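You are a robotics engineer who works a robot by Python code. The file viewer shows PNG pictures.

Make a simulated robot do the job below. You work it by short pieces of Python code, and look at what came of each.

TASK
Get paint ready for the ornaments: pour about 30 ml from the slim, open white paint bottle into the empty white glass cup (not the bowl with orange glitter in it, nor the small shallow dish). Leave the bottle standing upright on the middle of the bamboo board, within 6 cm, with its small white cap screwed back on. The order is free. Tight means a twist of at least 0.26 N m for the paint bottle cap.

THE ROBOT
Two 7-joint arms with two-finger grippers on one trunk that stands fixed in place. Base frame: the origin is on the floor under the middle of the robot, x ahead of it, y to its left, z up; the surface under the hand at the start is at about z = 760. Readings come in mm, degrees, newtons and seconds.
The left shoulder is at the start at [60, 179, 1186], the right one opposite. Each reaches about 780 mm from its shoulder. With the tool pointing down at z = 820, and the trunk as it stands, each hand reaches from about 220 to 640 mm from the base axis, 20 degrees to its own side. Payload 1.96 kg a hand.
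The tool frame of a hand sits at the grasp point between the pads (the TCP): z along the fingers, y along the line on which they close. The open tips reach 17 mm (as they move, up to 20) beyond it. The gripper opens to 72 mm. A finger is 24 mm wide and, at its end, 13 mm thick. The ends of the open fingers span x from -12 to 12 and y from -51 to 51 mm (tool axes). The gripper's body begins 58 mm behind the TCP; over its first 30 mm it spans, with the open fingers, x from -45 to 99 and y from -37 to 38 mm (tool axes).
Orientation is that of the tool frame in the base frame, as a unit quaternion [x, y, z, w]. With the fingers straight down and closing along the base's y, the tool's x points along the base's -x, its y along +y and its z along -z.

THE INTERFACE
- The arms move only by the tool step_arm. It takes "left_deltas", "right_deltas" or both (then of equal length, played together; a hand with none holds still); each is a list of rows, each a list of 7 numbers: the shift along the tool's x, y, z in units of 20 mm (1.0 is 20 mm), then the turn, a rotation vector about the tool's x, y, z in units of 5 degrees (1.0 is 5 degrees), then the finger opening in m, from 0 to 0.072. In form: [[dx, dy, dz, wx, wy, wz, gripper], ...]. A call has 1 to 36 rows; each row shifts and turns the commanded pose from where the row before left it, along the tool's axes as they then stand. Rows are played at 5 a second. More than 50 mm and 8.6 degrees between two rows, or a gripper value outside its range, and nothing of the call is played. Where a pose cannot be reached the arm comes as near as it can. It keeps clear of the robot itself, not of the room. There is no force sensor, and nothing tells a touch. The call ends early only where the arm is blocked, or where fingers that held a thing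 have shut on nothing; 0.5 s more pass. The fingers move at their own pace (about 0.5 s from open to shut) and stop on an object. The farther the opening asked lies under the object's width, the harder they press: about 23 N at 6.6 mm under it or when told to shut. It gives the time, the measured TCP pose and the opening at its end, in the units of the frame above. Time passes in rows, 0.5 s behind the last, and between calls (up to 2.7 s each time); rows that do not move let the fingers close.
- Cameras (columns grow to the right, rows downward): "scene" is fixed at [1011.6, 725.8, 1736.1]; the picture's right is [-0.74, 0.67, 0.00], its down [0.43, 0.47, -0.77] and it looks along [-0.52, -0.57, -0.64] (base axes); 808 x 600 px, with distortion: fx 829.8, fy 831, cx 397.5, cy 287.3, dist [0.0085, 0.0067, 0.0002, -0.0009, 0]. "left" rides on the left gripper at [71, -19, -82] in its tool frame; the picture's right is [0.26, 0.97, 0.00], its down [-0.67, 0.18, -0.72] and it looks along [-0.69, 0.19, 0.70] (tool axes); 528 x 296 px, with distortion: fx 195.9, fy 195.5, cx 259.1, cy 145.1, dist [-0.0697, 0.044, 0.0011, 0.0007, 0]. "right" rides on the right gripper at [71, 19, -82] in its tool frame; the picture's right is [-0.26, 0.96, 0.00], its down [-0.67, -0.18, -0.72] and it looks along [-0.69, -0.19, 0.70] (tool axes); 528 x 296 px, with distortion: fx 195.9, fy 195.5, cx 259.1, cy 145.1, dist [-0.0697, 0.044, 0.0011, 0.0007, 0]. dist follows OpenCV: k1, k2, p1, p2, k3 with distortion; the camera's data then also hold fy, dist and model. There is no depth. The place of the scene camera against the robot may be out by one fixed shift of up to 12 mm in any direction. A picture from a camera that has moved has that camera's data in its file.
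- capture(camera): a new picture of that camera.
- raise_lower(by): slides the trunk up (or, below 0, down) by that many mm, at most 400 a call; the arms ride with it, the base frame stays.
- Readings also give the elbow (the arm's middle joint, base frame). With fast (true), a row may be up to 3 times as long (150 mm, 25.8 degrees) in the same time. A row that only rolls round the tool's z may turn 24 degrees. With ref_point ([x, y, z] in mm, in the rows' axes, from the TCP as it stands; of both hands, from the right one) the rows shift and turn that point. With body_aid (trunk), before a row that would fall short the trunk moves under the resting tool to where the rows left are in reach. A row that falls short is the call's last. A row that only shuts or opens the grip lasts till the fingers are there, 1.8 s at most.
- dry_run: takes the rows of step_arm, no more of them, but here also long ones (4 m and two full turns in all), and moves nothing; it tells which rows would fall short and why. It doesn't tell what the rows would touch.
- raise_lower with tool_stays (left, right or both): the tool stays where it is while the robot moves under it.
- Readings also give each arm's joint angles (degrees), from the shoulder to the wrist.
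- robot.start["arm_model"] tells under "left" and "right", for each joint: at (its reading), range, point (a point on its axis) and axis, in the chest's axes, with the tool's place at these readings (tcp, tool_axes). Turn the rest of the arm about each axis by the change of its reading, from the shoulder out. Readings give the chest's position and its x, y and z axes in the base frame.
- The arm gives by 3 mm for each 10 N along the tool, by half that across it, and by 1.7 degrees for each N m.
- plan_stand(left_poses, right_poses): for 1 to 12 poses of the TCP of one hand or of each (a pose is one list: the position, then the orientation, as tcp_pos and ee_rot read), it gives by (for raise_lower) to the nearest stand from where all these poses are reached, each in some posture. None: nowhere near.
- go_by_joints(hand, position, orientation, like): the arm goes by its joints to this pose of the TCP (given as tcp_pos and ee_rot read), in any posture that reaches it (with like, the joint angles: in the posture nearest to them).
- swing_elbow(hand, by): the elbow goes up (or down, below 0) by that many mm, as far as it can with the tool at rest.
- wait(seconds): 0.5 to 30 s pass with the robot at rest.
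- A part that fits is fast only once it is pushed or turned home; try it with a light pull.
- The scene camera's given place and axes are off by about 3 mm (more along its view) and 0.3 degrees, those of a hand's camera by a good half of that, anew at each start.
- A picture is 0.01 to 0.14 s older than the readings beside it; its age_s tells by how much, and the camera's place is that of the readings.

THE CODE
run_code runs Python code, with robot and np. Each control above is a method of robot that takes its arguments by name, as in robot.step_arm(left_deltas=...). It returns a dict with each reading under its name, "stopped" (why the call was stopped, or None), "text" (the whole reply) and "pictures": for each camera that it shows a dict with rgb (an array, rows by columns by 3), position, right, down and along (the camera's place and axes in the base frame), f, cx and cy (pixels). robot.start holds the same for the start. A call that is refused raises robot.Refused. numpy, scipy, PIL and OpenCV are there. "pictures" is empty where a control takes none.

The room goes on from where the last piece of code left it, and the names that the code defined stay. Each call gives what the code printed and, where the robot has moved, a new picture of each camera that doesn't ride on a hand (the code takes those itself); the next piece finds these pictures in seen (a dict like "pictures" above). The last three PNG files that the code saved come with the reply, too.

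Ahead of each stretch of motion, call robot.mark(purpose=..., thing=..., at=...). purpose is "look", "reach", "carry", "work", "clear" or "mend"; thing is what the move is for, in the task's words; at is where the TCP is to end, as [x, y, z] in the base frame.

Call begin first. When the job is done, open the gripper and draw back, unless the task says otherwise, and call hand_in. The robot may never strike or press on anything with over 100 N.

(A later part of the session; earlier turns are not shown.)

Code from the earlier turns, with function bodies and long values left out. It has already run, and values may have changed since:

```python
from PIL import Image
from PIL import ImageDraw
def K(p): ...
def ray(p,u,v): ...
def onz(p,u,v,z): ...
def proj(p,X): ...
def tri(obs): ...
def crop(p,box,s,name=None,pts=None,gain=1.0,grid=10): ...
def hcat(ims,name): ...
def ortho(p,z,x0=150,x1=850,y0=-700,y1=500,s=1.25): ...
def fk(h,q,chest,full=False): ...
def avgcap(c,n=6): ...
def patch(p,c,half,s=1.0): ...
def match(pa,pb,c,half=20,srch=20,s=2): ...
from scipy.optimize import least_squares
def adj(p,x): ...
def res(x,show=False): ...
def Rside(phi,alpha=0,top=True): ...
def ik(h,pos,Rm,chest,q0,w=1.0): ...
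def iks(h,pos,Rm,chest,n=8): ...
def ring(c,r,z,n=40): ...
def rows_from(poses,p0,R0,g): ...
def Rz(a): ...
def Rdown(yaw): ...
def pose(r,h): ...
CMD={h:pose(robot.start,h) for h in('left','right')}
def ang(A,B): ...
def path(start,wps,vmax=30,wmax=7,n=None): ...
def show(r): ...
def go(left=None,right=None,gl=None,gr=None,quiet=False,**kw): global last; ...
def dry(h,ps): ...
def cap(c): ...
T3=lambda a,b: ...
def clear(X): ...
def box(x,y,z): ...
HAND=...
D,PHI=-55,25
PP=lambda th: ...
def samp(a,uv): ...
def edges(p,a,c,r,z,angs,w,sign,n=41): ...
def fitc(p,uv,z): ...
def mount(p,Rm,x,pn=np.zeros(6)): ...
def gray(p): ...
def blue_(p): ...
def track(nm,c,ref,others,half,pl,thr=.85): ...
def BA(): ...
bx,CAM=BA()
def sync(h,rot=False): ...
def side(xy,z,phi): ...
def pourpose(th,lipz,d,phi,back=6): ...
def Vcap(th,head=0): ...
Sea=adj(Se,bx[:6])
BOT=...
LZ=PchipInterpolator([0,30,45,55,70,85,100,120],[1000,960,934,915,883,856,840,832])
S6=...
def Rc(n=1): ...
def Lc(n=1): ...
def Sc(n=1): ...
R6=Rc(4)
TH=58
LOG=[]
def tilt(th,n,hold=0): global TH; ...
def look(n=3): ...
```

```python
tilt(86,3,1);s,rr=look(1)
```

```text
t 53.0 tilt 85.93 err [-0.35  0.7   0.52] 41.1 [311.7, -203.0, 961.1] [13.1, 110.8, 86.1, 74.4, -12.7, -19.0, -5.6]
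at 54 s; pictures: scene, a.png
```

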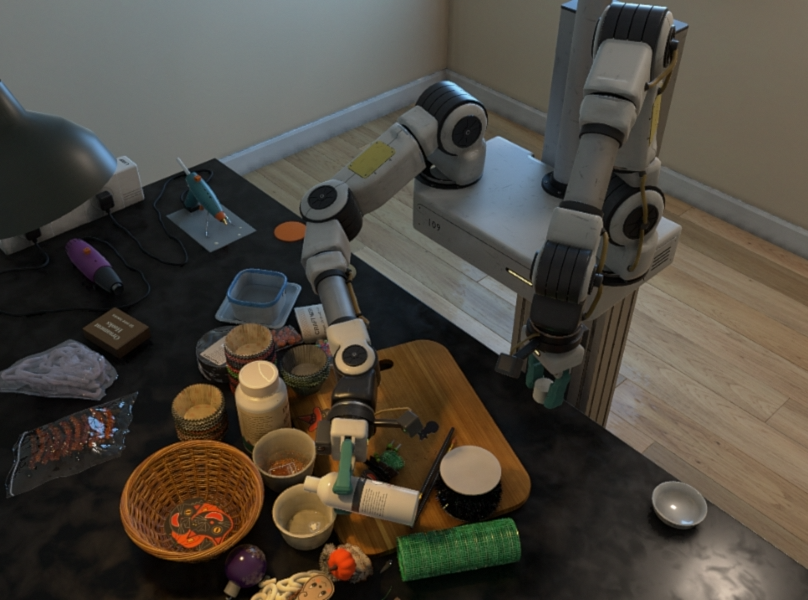

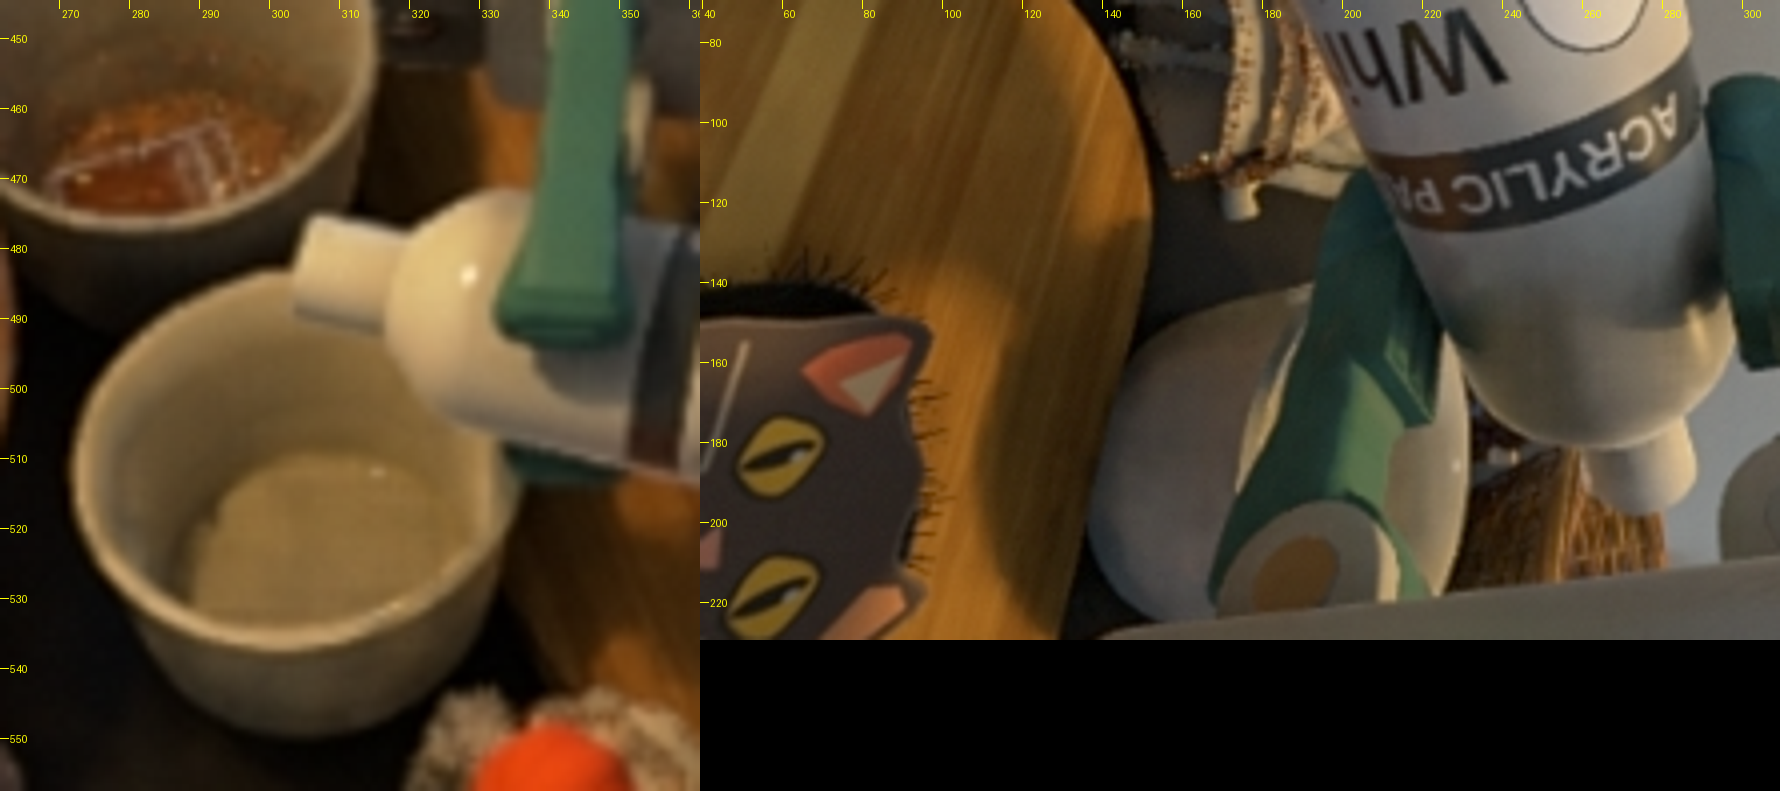

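```python
tilt(88.5,3,1);s,rr=look(1)
```

```text
t 58.4 tilt 88.3 err [-0.43 -0.15  2.71] 41.1 [312.3, -199.5, 951.5] [13.1, 112.5, 87.7, 73.9, -13.7, -17.9, -4.6]
at 60 s; pictures: scene, a.png
```

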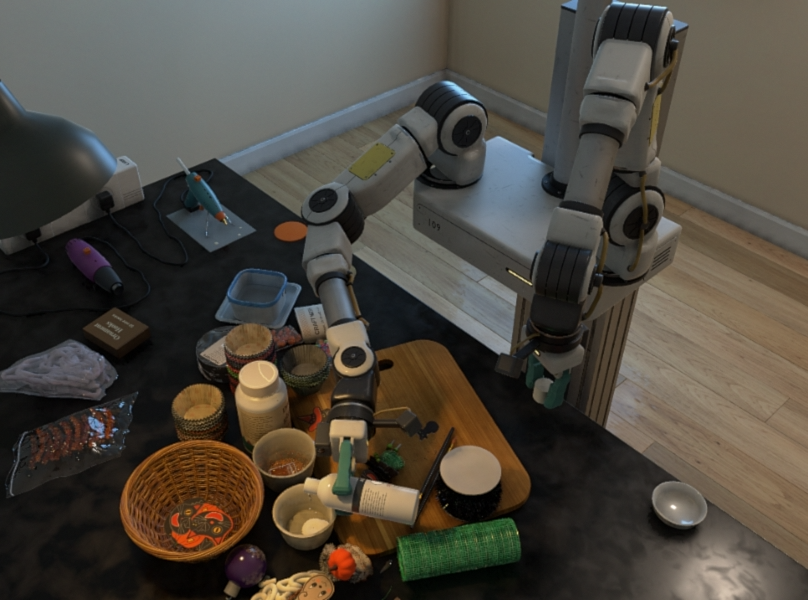

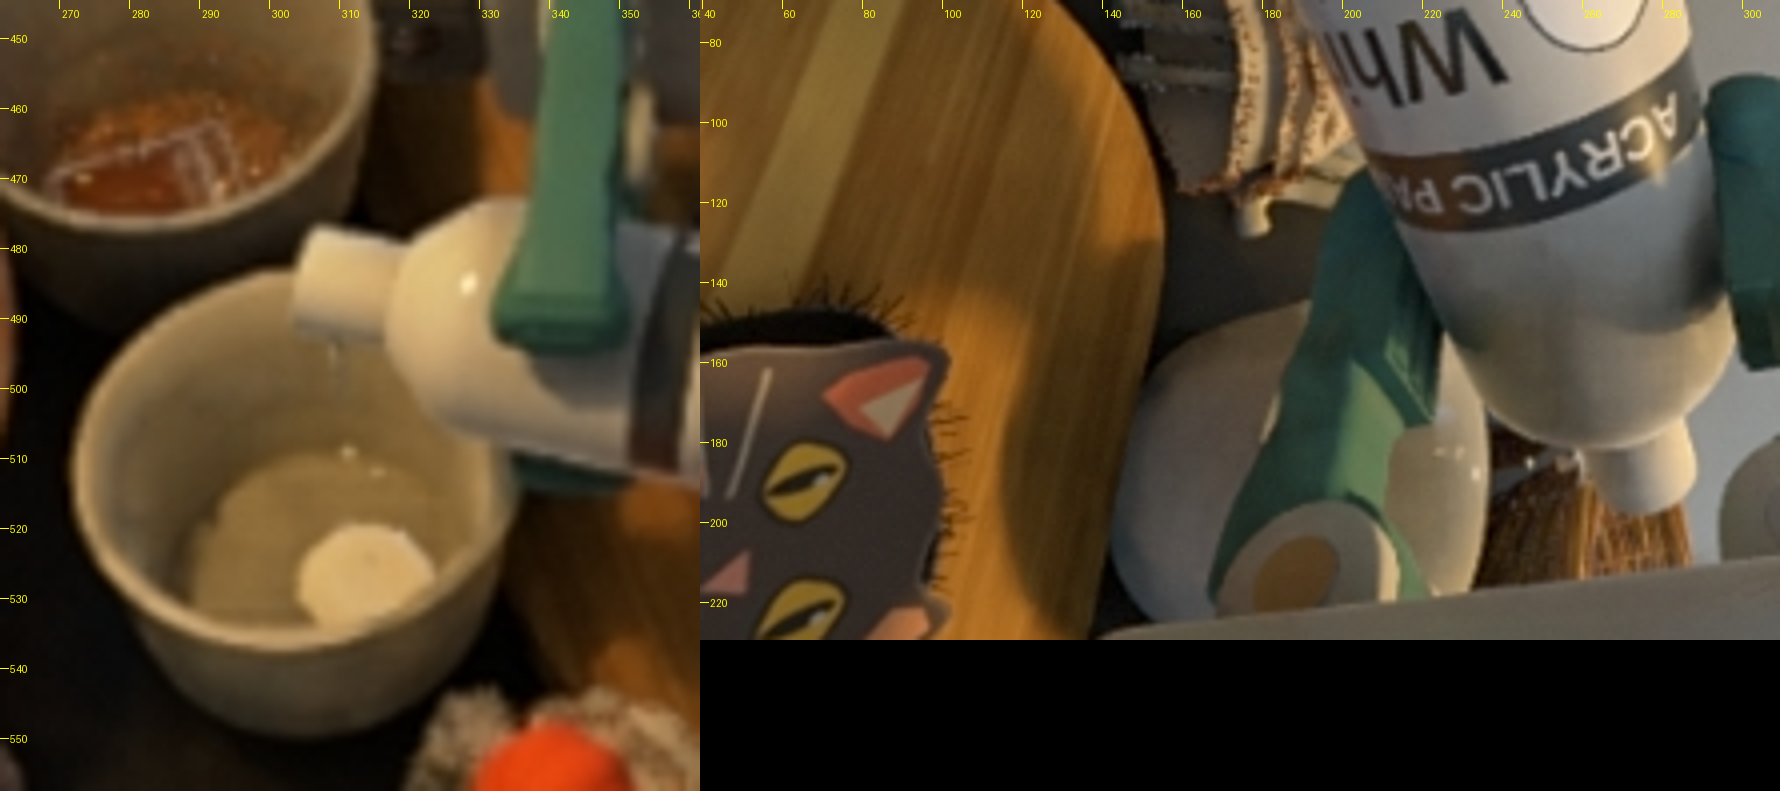

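```python
BK=lambda th: np.interp(th,[88.5,90],[6,-2])
PP=lambda th: pourpose(th,max(float(LZ(th)),847),D,PHI,BK(th))
tilt(90,3,0);s,rr=look(1)
```

```text
t 63.8 tilt 89.64 err [ 0.55  1.79 -0.15] 40.7 [311.2, -206.2, 949.5] [13.7, 112.5, 88.0, 73.1, -13.2, -16.1, -3.9]
at 65 s; pictures: scene, a.png
```

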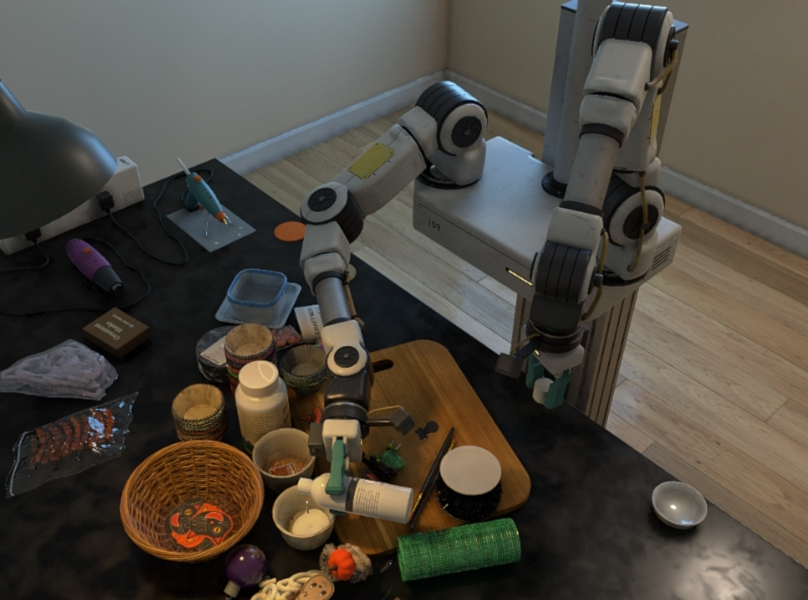

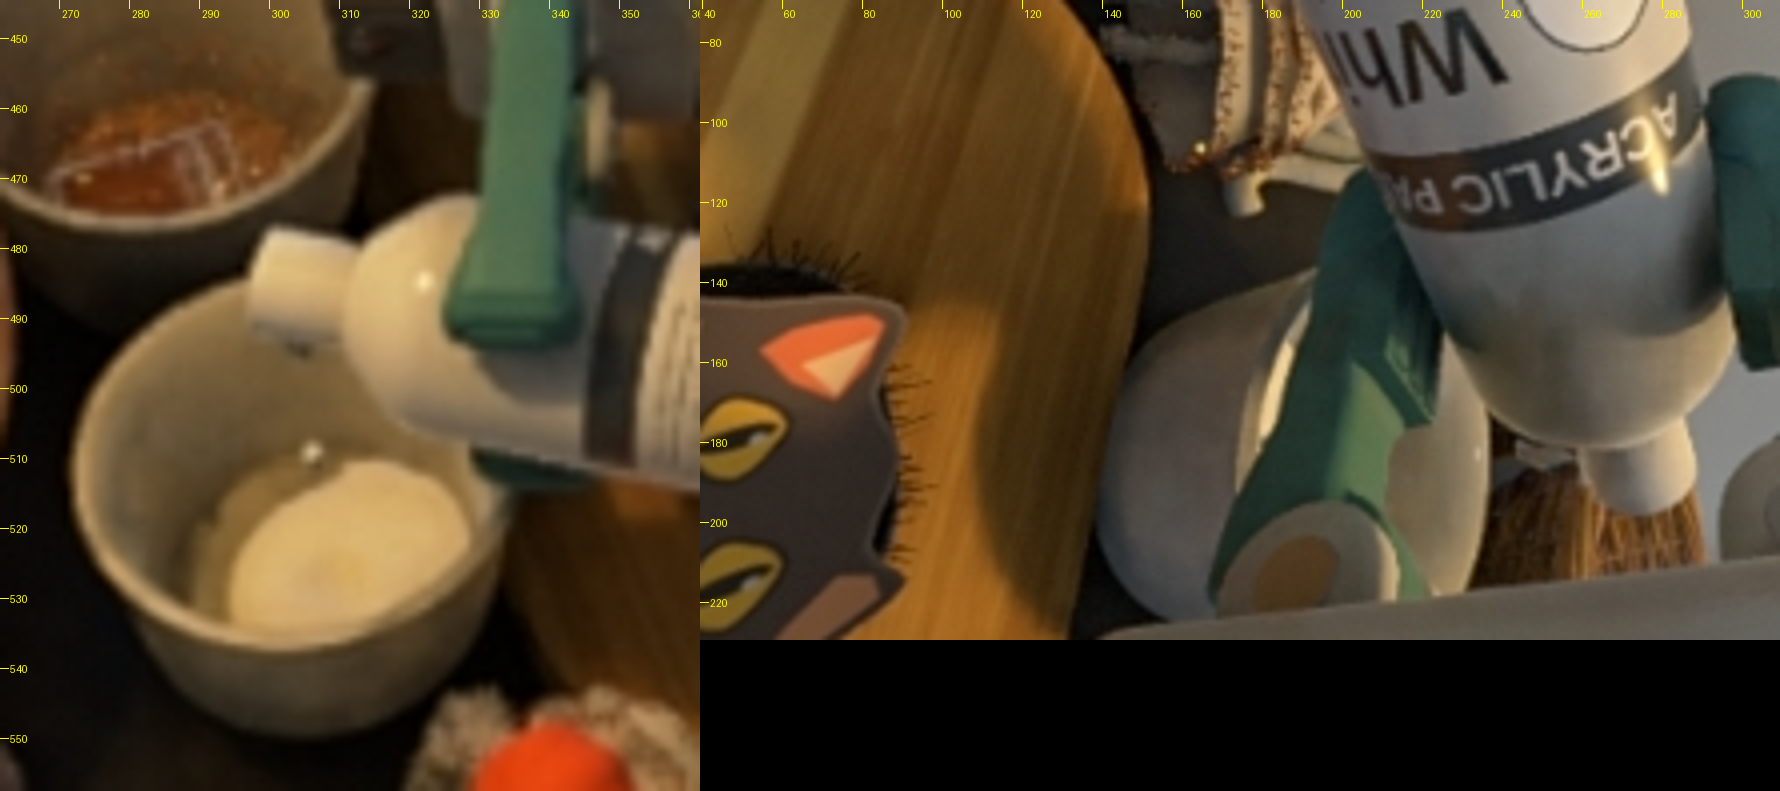

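```python
CC=np.array([646.03,146.45])
Z0=765.
rinner=lambda z: np.interp(z,[763,765,766,768,775,785,800],[24,27,28.2,29.5,32,34.3,38])
def vol(z): zz=np.linspace(Z0,z,50);return np.trapezoid(np.pi*rinner(zz)**2,zz)/1000 if hasattr(np,'trapezoid') else np.trapz(np.pi*rinner(zz)**2,zz)/1000
def level(s,angs=np.r_[np.arange(190,226,6),np.arange(258,315,6)]):
    a=gray(s);zz=np.arange(764,790,.1);out=[];uvs=[]
    for t in np.radians(angs):
        uv=proj(s,np.stack([CC[0]+rinner(zz)*np.cos(t),CC[1]+rinner(zz)*np.sin(t),zz],1))
        g=-np.gradient(samp(a,uv))/np.linalg.norm(np.gradient(uv,axis=0),axis=1);i=g.argmax();out.append(zz[i]);uvs.append(uv[i])
    return np.array(out),np.array(uvs)
tilt(91.5,2,0);s,rr=look(1)
z,uv=level(s);print(z,np.median(z),vol(np.median(z)))
```

```text
t 69.1 tilt 91.46 err [-0.6   0.01  1.01] 40.7 [306.8, -204.3, 944.7] [14.0, 114.2, 89.5, 73.0, -14.5, -15.2, -3.3]
[771.  771.1 770.8 770.9 770.4 770.8 770.5 770.3 770.2 770.2 769.8 765.4 765.2 765.6 765.  765. ] 770.2500000000014 13.944448624756307
at 70 s; pictures: scene, a.png
```

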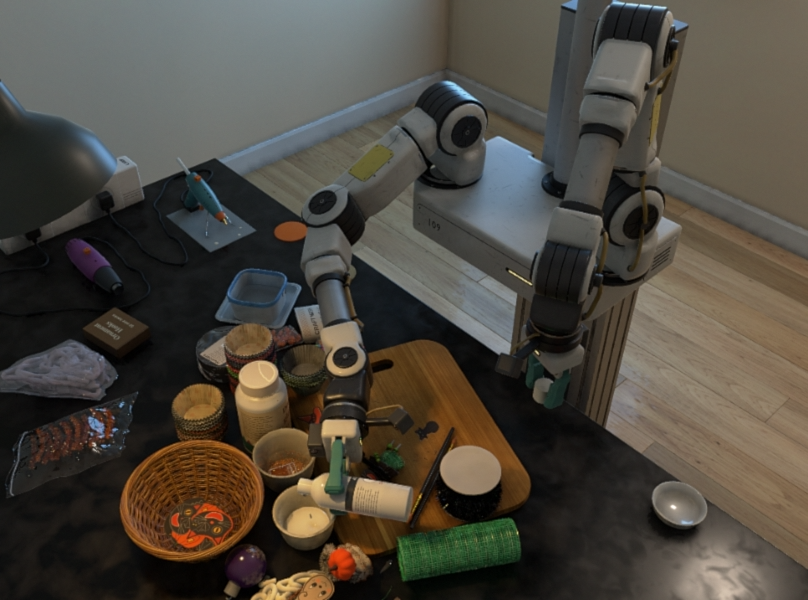

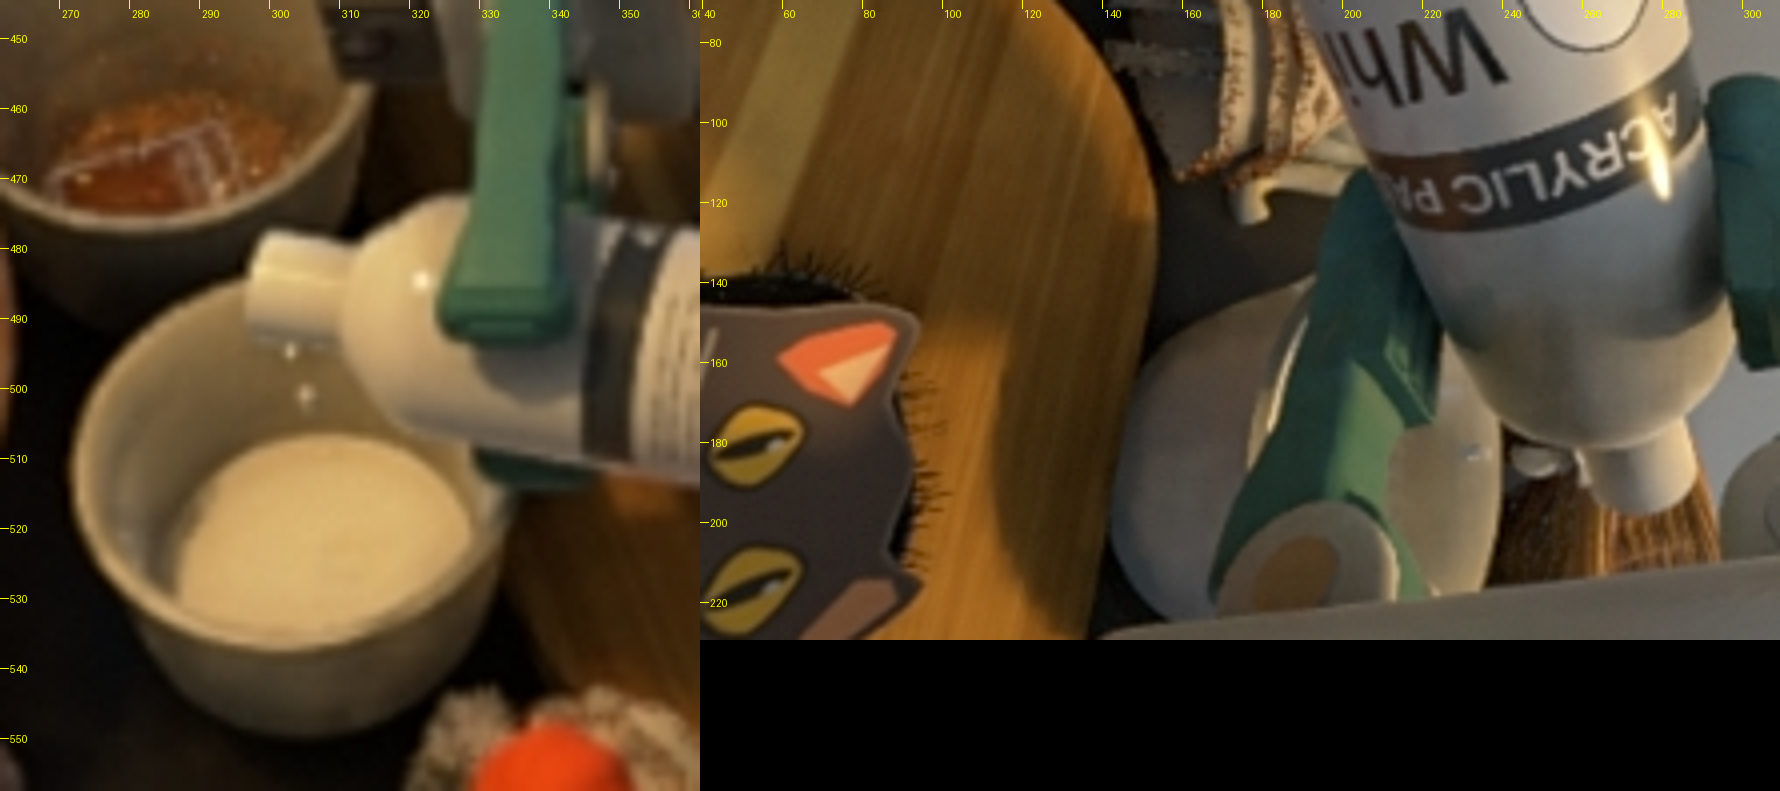

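```python
ANG=np.r_[np.arange(190,232,6),np.arange(252,280,6)]
s,rr=look(1);z,uv=level(s,ANG);print(z,np.median(z),vol(np.median(z)))
rowsim=[]
for p in(adj(S6,bx[:6]),R6):
    ims=[]
    for z_ in(763,766,769,807.5):
        a=patch(p,(CC[0],CC[1],z_),48,4).astype(float);a=np.clip((a-25)*1.6,0,255).astype(np.uint8);im=Image.fromarray(a);d=ImageDraw.Draw(im)
        for x in range(-40,41,10):
            for y in range(-40,41,10): d.point([((48-y)*4,(48-x)*4),((48-y)*4+1,(48-x)*4),((48-y)*4,(48-x)*4+1),((48-y)*4+1,(48-x)*4+1)],fill='cyan')
        ims.append(np.array(im))
    rowsim.append(np.hstack(ims))
Image.fromarray(np.vstack(rowsim)).save('b.png')
```

```text
[773.4 773.2 772.8 772.8 773.2 772.8 772.8 772.4 772.5 772.4 772.9 772.6] 772.800000000002 21.52416865656552
at 74 s; pictures: a.png, b.png
```

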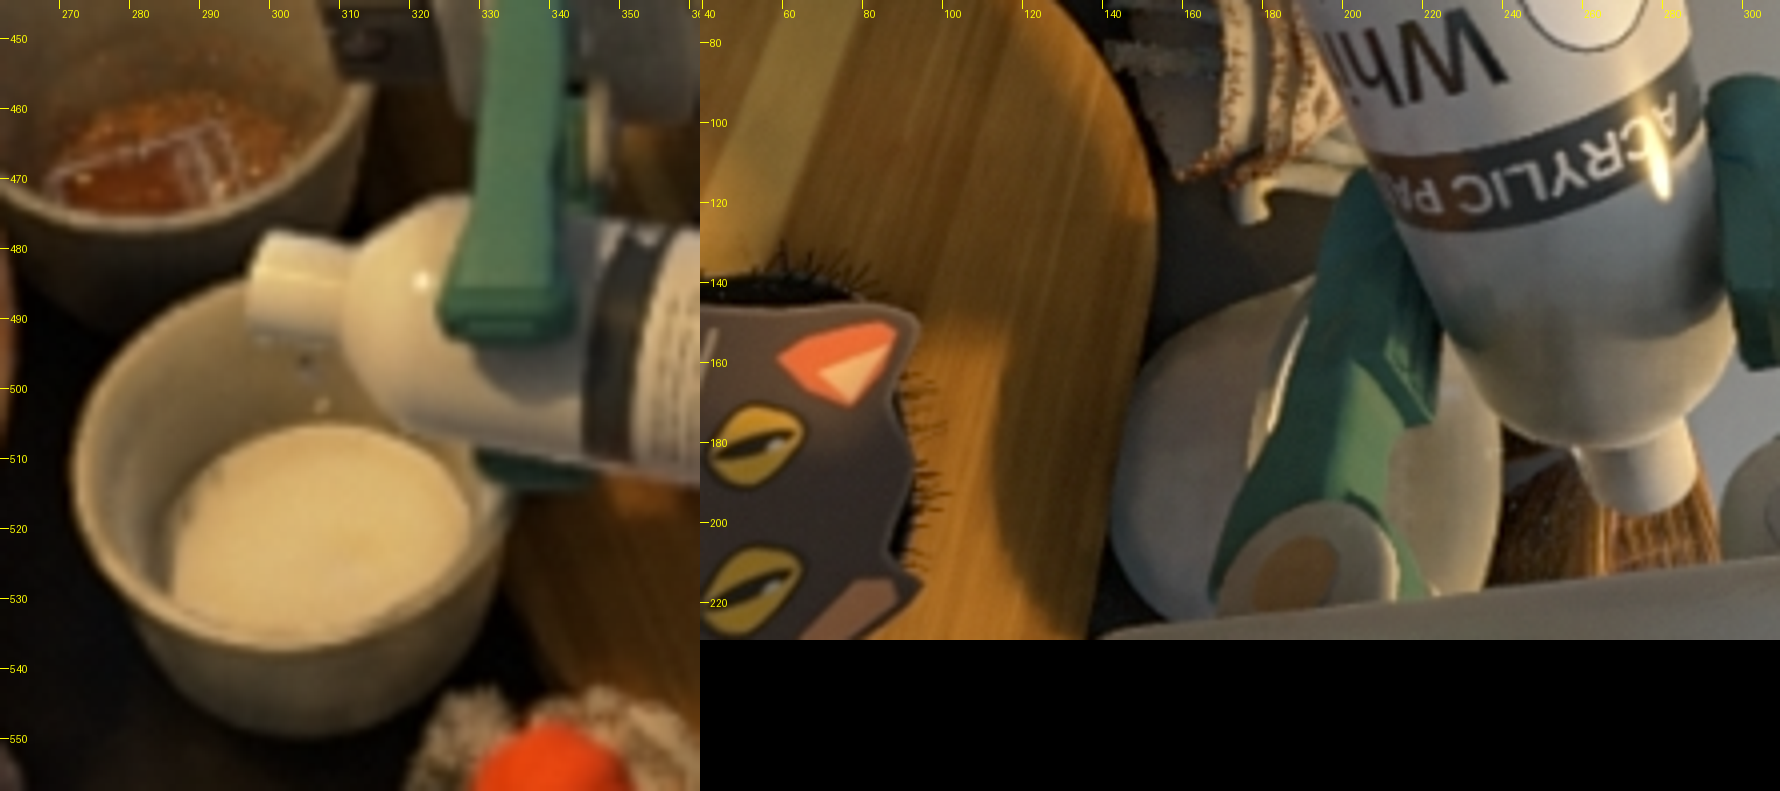

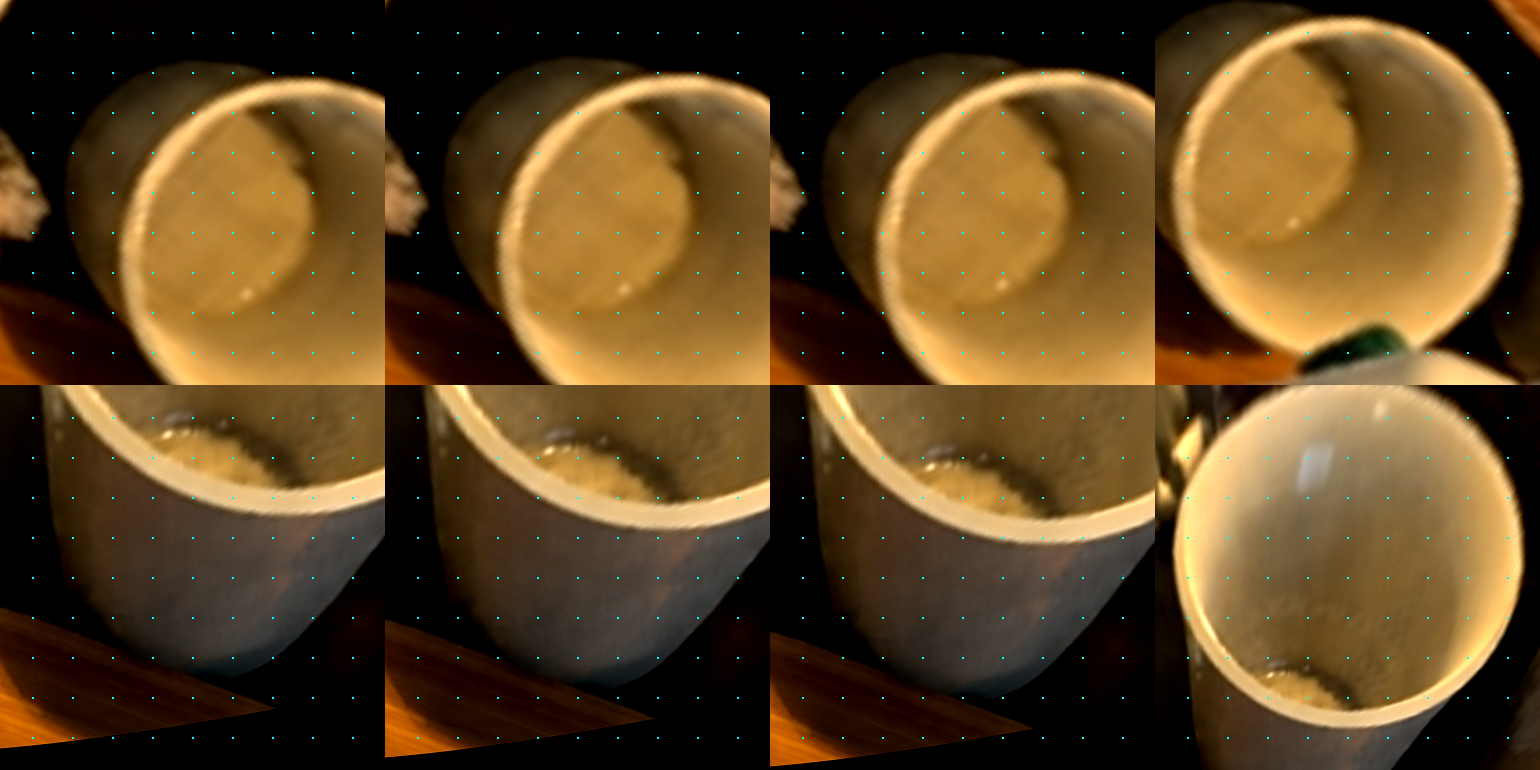

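```python
Z0=765.6
hist=[]
for i in range(45):
    s=Sc(1);z=np.median(level(s,ANG)[0]);hist.append(z)
    if z>=775.9: break
    if len(hist)>=5 and hist[-1]-hist[-5]<0.3 and z<775.5 and TH<94:
        print(np.round(hist,2));tilt(TH+1,1);hist=[]
print(np.round(hist,2))
tilt(72,5,3);s,rr=look(2);z,uv=level(s,ANG);print(z,np.median(z),vol(np.median(z)))
```

```text
[774.1  774.1  774.15 774.3  774.35]
t 80.9 tilt 92.25 err [-0.61  0.27  1.34] 40.7 [307.1, -203.8, 947.1] [14.0, 114.1, 89.5, 73.0, -13.8, -15.0, -3.0]
[774.45 774.8  775.1  775.45 775.6  775.85 776.15]
t 87.4 tilt 71.84 err [-0.21  0.44  1.9 ] 40.7 [324.4, -199.9, 991.4] [12.0, 101.9, 79.4, 77.0, -7.1, -24.9, -13.3]
[776.  776.6 776.5 776.1 776.4 776.  776.  776.4 776.2 776.  776.3 773. ] 776.1500000000028 30.74808964229153
at 88 s; pictures: scene, a.png
```

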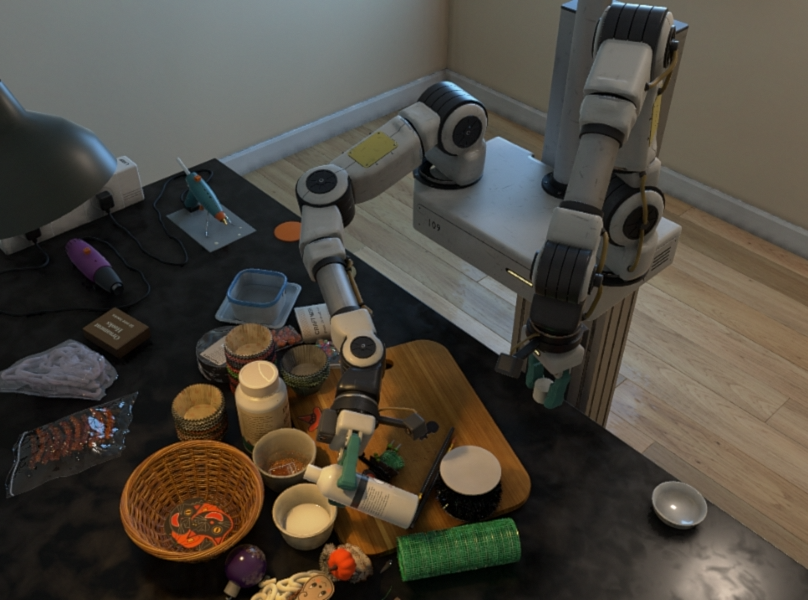

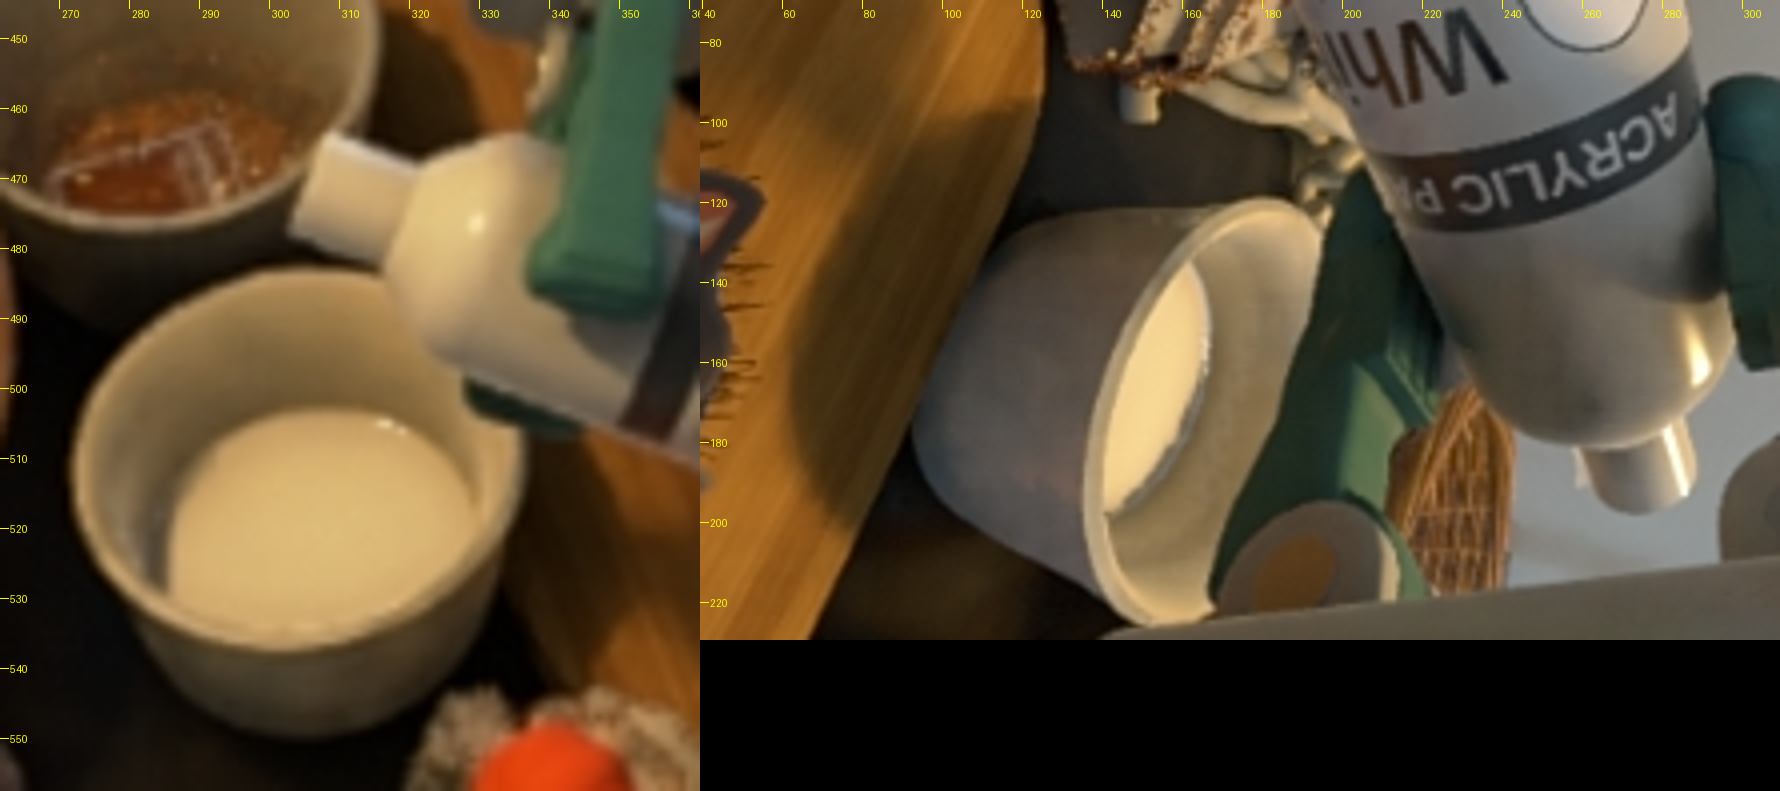

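```python
s,rr=Sc(4),Rc(4)
def fit_rz(p,uv,c):
    f=lambda x: np.array([np.linalg.norm(onz(p,u,v,x[1])[:2]-c)-x[0] for u,v in uv])
    q=least_squares(f,[31,775],loss='soft_l1',f_scale=.2);return q.x,q.fun.round(1)
uv=edges(s,gray(s),CC,32.3,776.2,np.arange(166,280,5),3,-1);print('paint scene',fit_rz(s,uv,CC))
uve=edges(Sea,gray(Sea),CC,28.5,767,np.arange(200,282,5),3,-1);print('floor scene',fit_rz(Sea,uve,CC),level(Sea,ANG)[0])
for nm,p,r0,z0 in(('paint',rr,32.3,777),('floor',LOG[0][3],28.5,768),('floor',R6,28.5,768)):
    u0=edges(p,gray(p),CC,43.3,808,np.r_[np.arange(60,255,6)],3.5,-1);x,sd=fitc(p,u0,807)
    u1=edges(p,gray(p),CC,r0,z0,np.arange(-5,35,4),4,-1)
    print(nm,'rim',x,round(sd,2),[ (zz,round(float(np.median([np.linalg.norm(onz(p,u,v,zz)[:2]-CC) for u,v in u1])),1)) for zz in(z0-2,z0,z0+2)])
hcat([crop(s,(262,472,348,558),10,pts=np.vstack([proj(s,ring(CC,32.3,776.2,60))])),crop(rr,(120,115,200,230),8,pts=proj(rr,np.vstack([ring(CC,32.3,776.2,60),ring(CC,43.3,807,60)])))],'a.png')
```

```text
paint scene (array([ 32.22, 776.28]), array([-0.1,  0.1,  0. ,  0. , -0.1,  0.2,  0.1,  0.2,  0.4,  0.3,  0.2, -0.2, -0.1, -0.2, -0.1,  0.1,  0.2,  0.1, -0. , -0.1, -0.3, -0.6, -0.6]))
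floor scene (array([ 21.85, 775.67]), array([ 2.5,  0.6,  0. ,  0.7,  0.7, -0.2, -0.4,  0.5,  0.8, -1.6, -0.8, -0. ,  0.1, -0.4, -0.1, -0.1, -0.2])) [767.4 767.1 766.5 765.9 766.9 766.7 766.1 766.  766.2 765.7 765.6 765.3]
paint rim [647.8  147.68  42.95] 2.07 [(775, 37.0), (777, 33.9), (779, 30.8)]
floor rim [651.5  144.81  44.98] 1.95 [(766, 31.9), (768, 29.3), (770, 26.7)]
floor rim [647.75 147.36  42.99] 1.64 [(766, 32.5), (768, 29.8), (770, 27.1)]
at 88 s; pictures: a.png
```

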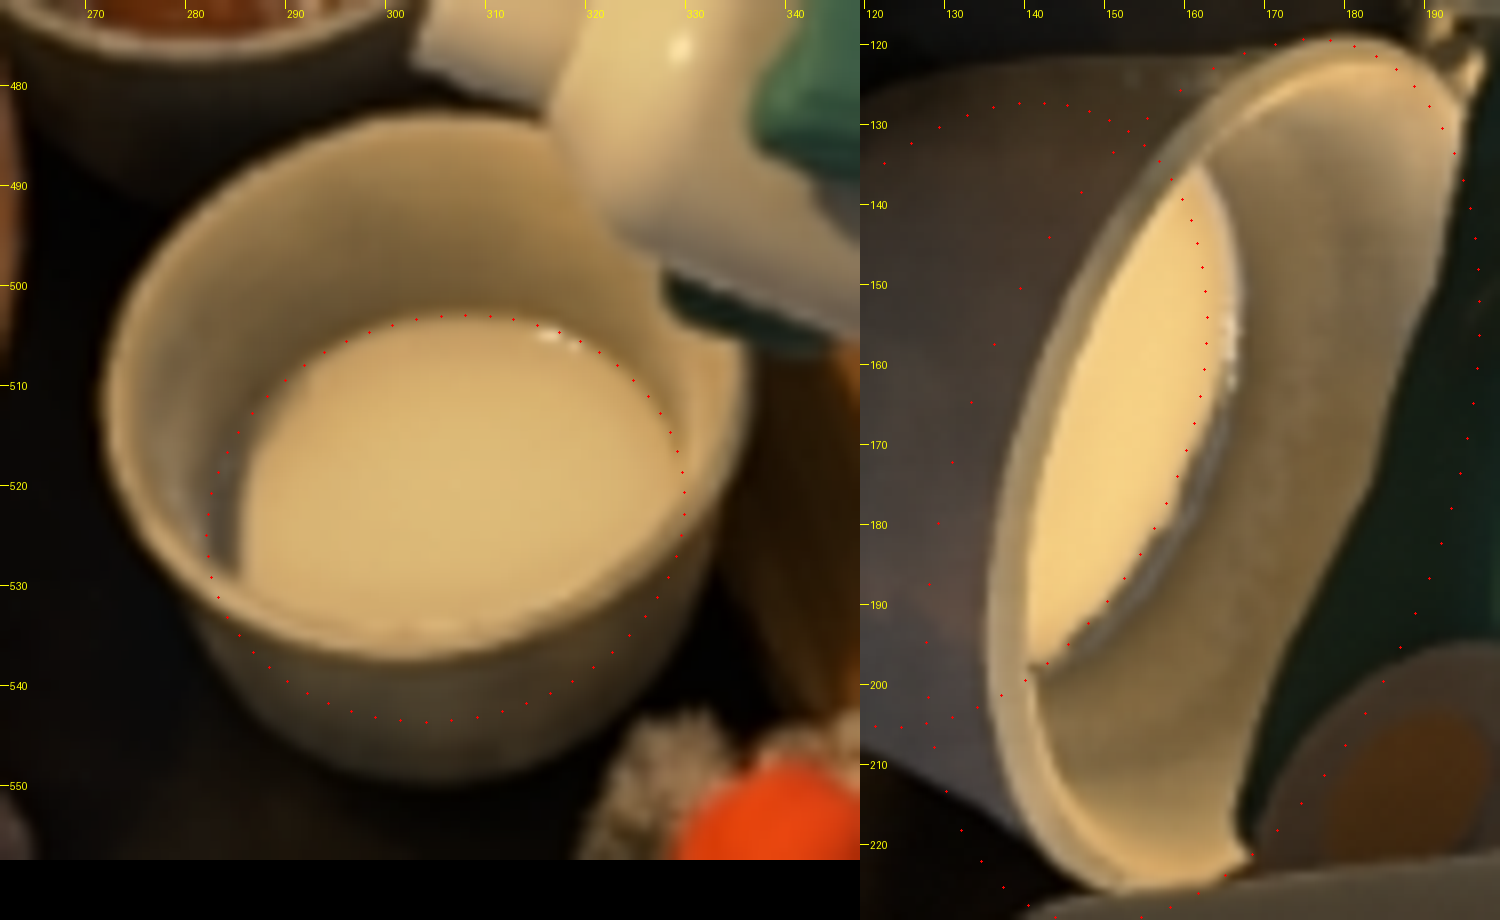

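```python
BP=np.array([447.,103.])
wps=[PP(42),side((510,138),935,35),side((452,106),905,40),side(BP,876,40)]
ps=path(CMD['right'],wps,vmax=28,wmax=7)+[side(BP,z,40) for z in(873,870.5,868.5,867.5)]
print([(clear(BOT@Rm.T+p),clear(HAND@Rm.T+p)) for p,Rm in ps]);txt=dry('right',ps);print(txt,len(ps))
mc=min(min(clear(BOT@Rm.T+p)[1],clear(HAND@Rm.T+p)[1]) for p,Rm in ps[:-7])
if 'every' in txt and mc>=10:
    robot.mark(purpose='carry',thing='slim white paint bottle',at=list(map(float,ps[-1][0])))
    r=go(right=ps)
    R7=Rc(2);S7=Sc(4);stR7=r
    bp=np.vstack([ring(BP,22,772),ring(BP,22,879.5),ring(BP,10,915.3)])
    hcat([crop(S7,(350,340,440,450),8,gain=1.2,pts=proj(S7,bp)),crop(R7,(150,0,380,230),4,grid=20,gain=1.3,pts=proj(R7,bp))],'a.png')
```

```text
[(('roll', 13), ('cup', 24)), (('roll', 13), ('cup', 27)), (('roll', 14), ('cup', 32)), (('roll', 17), ('cup', 41)), (('roll', 22), ('spool', 46)), (('roll', 28), ('spool', 50)), (('pump', 32), ('spool', 51)), (('wh', 32), ('spool', 50)), (('wh', 26), ('spool', 49)), (('wh', 27), ('wb', 53)), (('wh', 30), ('wb', 54)), (('wh', 33), ('wb', 64)), (('wh', 36), ('wb', 77)), (('wb', 34), ('board', 74)), (('wb', 23), ('board', 63)), (('wb', 18), ('board', 49)), (('wb', 20), ('board', 34)), (('board', 11), ('board', 23)), (('board', 7), ('board', 19)), (('board', 4), ('board', 16)), (('board', 2), ('board', 14)), (('board', 0), ('board', 12)), (('board', -2), ('board', 11))]
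every row is in reach 23
t 93.2 stopped None chest [2.3, 0.5, 1054.4]
  left [350.3 293.1 954.7] err [ 0.3  3.1 -0.3] roterr [-0.33  0.16  0.05] open 26.0 q [-19.2, 5.0, -41.6, 127.2, 4.6, 49.3, 139.8]
  right [444.2 102.3 869.3] err [-0.96  0.84  1.8 ] roterr [-0.24  0.02  0.13] open 40.7 q [19.0, 69.9, 48.7, 126.2, -19.8, -63.3, -45.0]
at 93 s; pictures: scene, a.png
```

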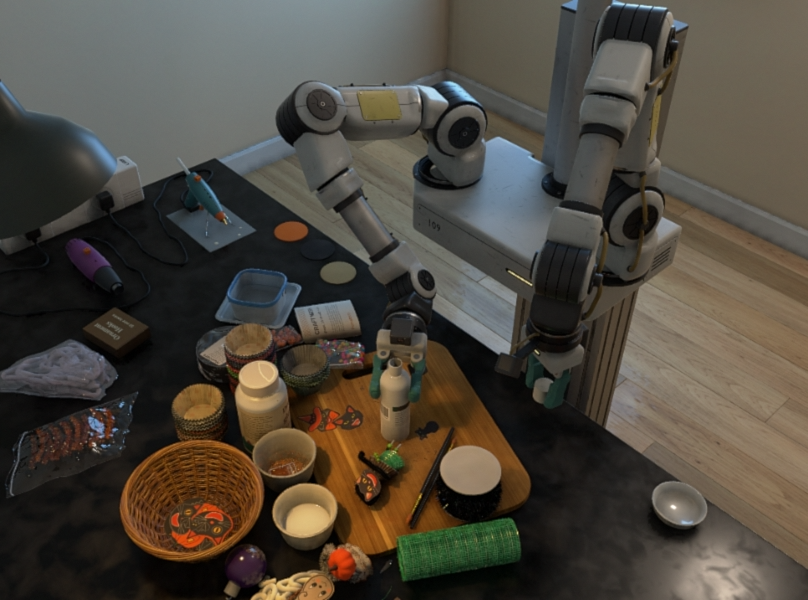

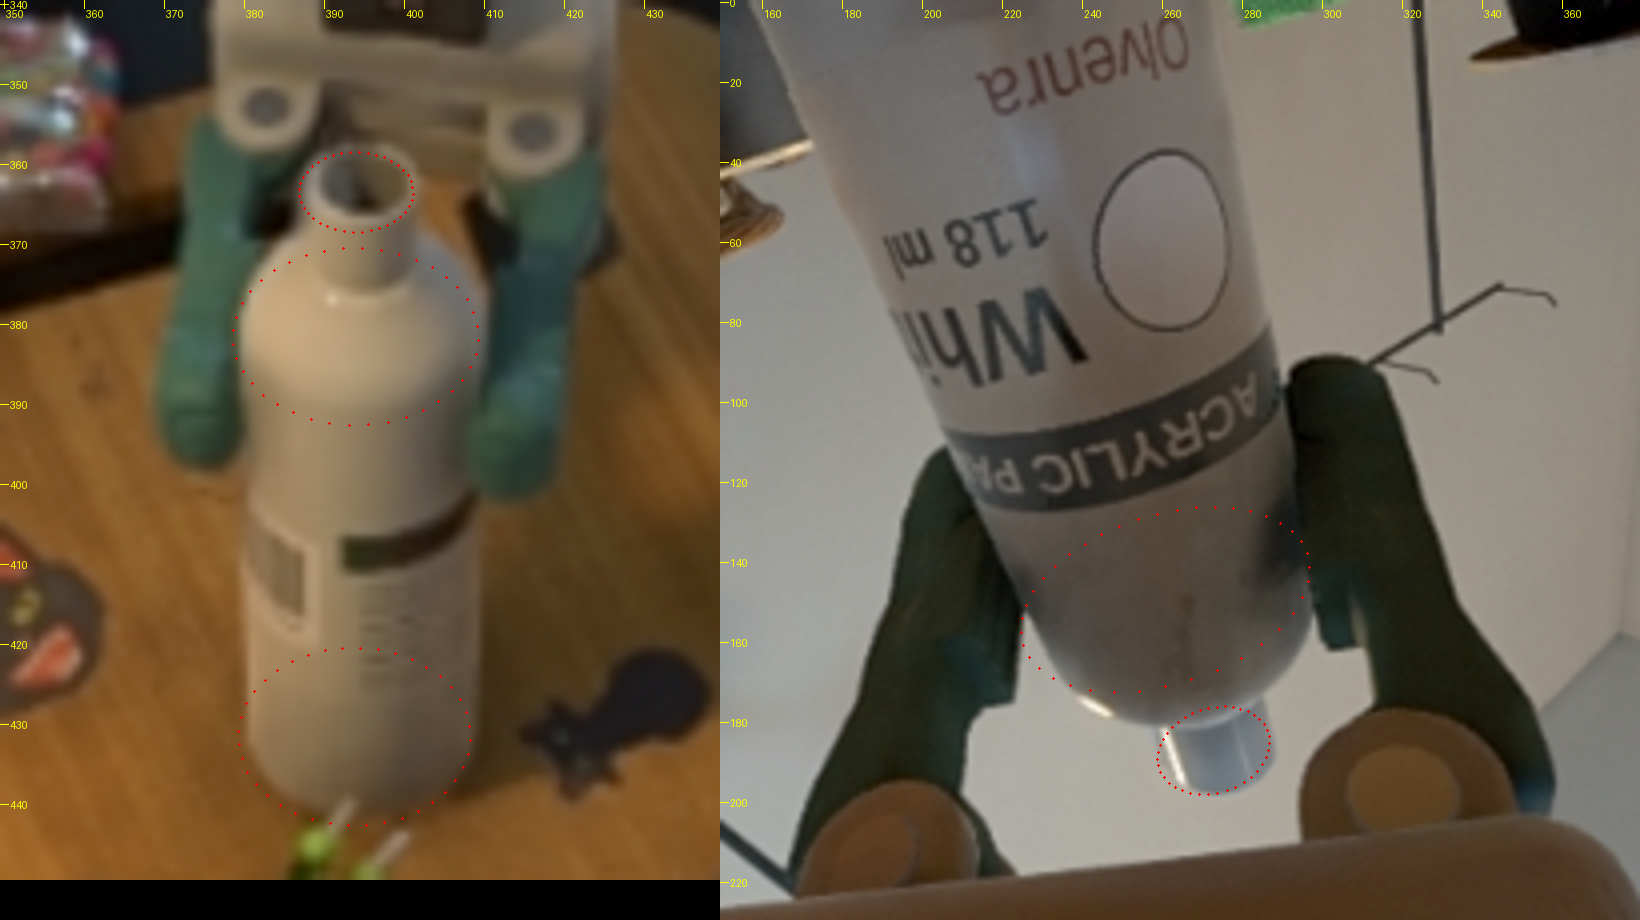

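```python
r=go(right=[side(BP,866.2,40)])
sync('left')
robot.mark(purpose='carry',thing='small white cap',at=[446.2,103.7,952])
ps=path(CMD['left'],[((440,120,957),Rdown(153)),((446.2,103.7,952),Rdown(152))],vmax=22)
txt=dry('left',ps);print(txt)
if 'every' in txt:
    r=go(left=ps)
    L8,R8,S8=Lc(3),Rc(3),Sc(4);st8=r
    pl=pose(r,'left')[0];M=np.array([446.2,103.7])
    mp=np.vstack([ring(M,10,916),ring(M,22,880),ring(pl,13.3,pl[2]-24),ring(pl,13.3,pl[2]-2.5)])
    hcat([crop(L8,(200,40,320,160),7,gain=1.3,pts=proj(L8,mp)),crop(R8,(240,155,320,225),10,gain=1.3,pts=proj(R8,mp))],'a.png')
    crop(S8,(355,305,435,400),10,'b.png',gain=1.3,pts=proj(S8,mp))
```

```text
t 93.7 stopped None chest [2.0, 0.4, 1054.5]
  left [350.  293.  954.8] err [ 0.   3.  -0.2] roterr [-0.21  0.14  0.05] open 26.0 q [-19.2, 5.0, -41.6, 127.2, 4.6, 49.3, 139.8]
  right [444.3 102.1 868.8] err [-0.86  0.64  2.6 ] roterr [-0.2   0.11  0.01] open 40.7 q [19.0, 70.1, 48.6, 126.1, -20.1, -63.4, -44.9]
every row is in reach
t 96.9 stopped None chest [2.3, 0.0, 1054.5]
  left [446.6 102.2 951.7] err [ 0.4 -1.5 -0.3] roterr [-0.19  0.17 -0.24] open 26.0 q [-33.8, 20.8, -26.2, 107.5, 11.3, 54.3, 154.3]
  right [444.  100.7 868.3] err [-1.16 -0.76  2.1 ] roterr [-0.09  0.07  0.11] open 40.7 q [19.1, 70.1, 48.6, 126.1, -20.2, -63.4, -44.8]
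at 97 s; pictures: scene, a.png, b.png
```

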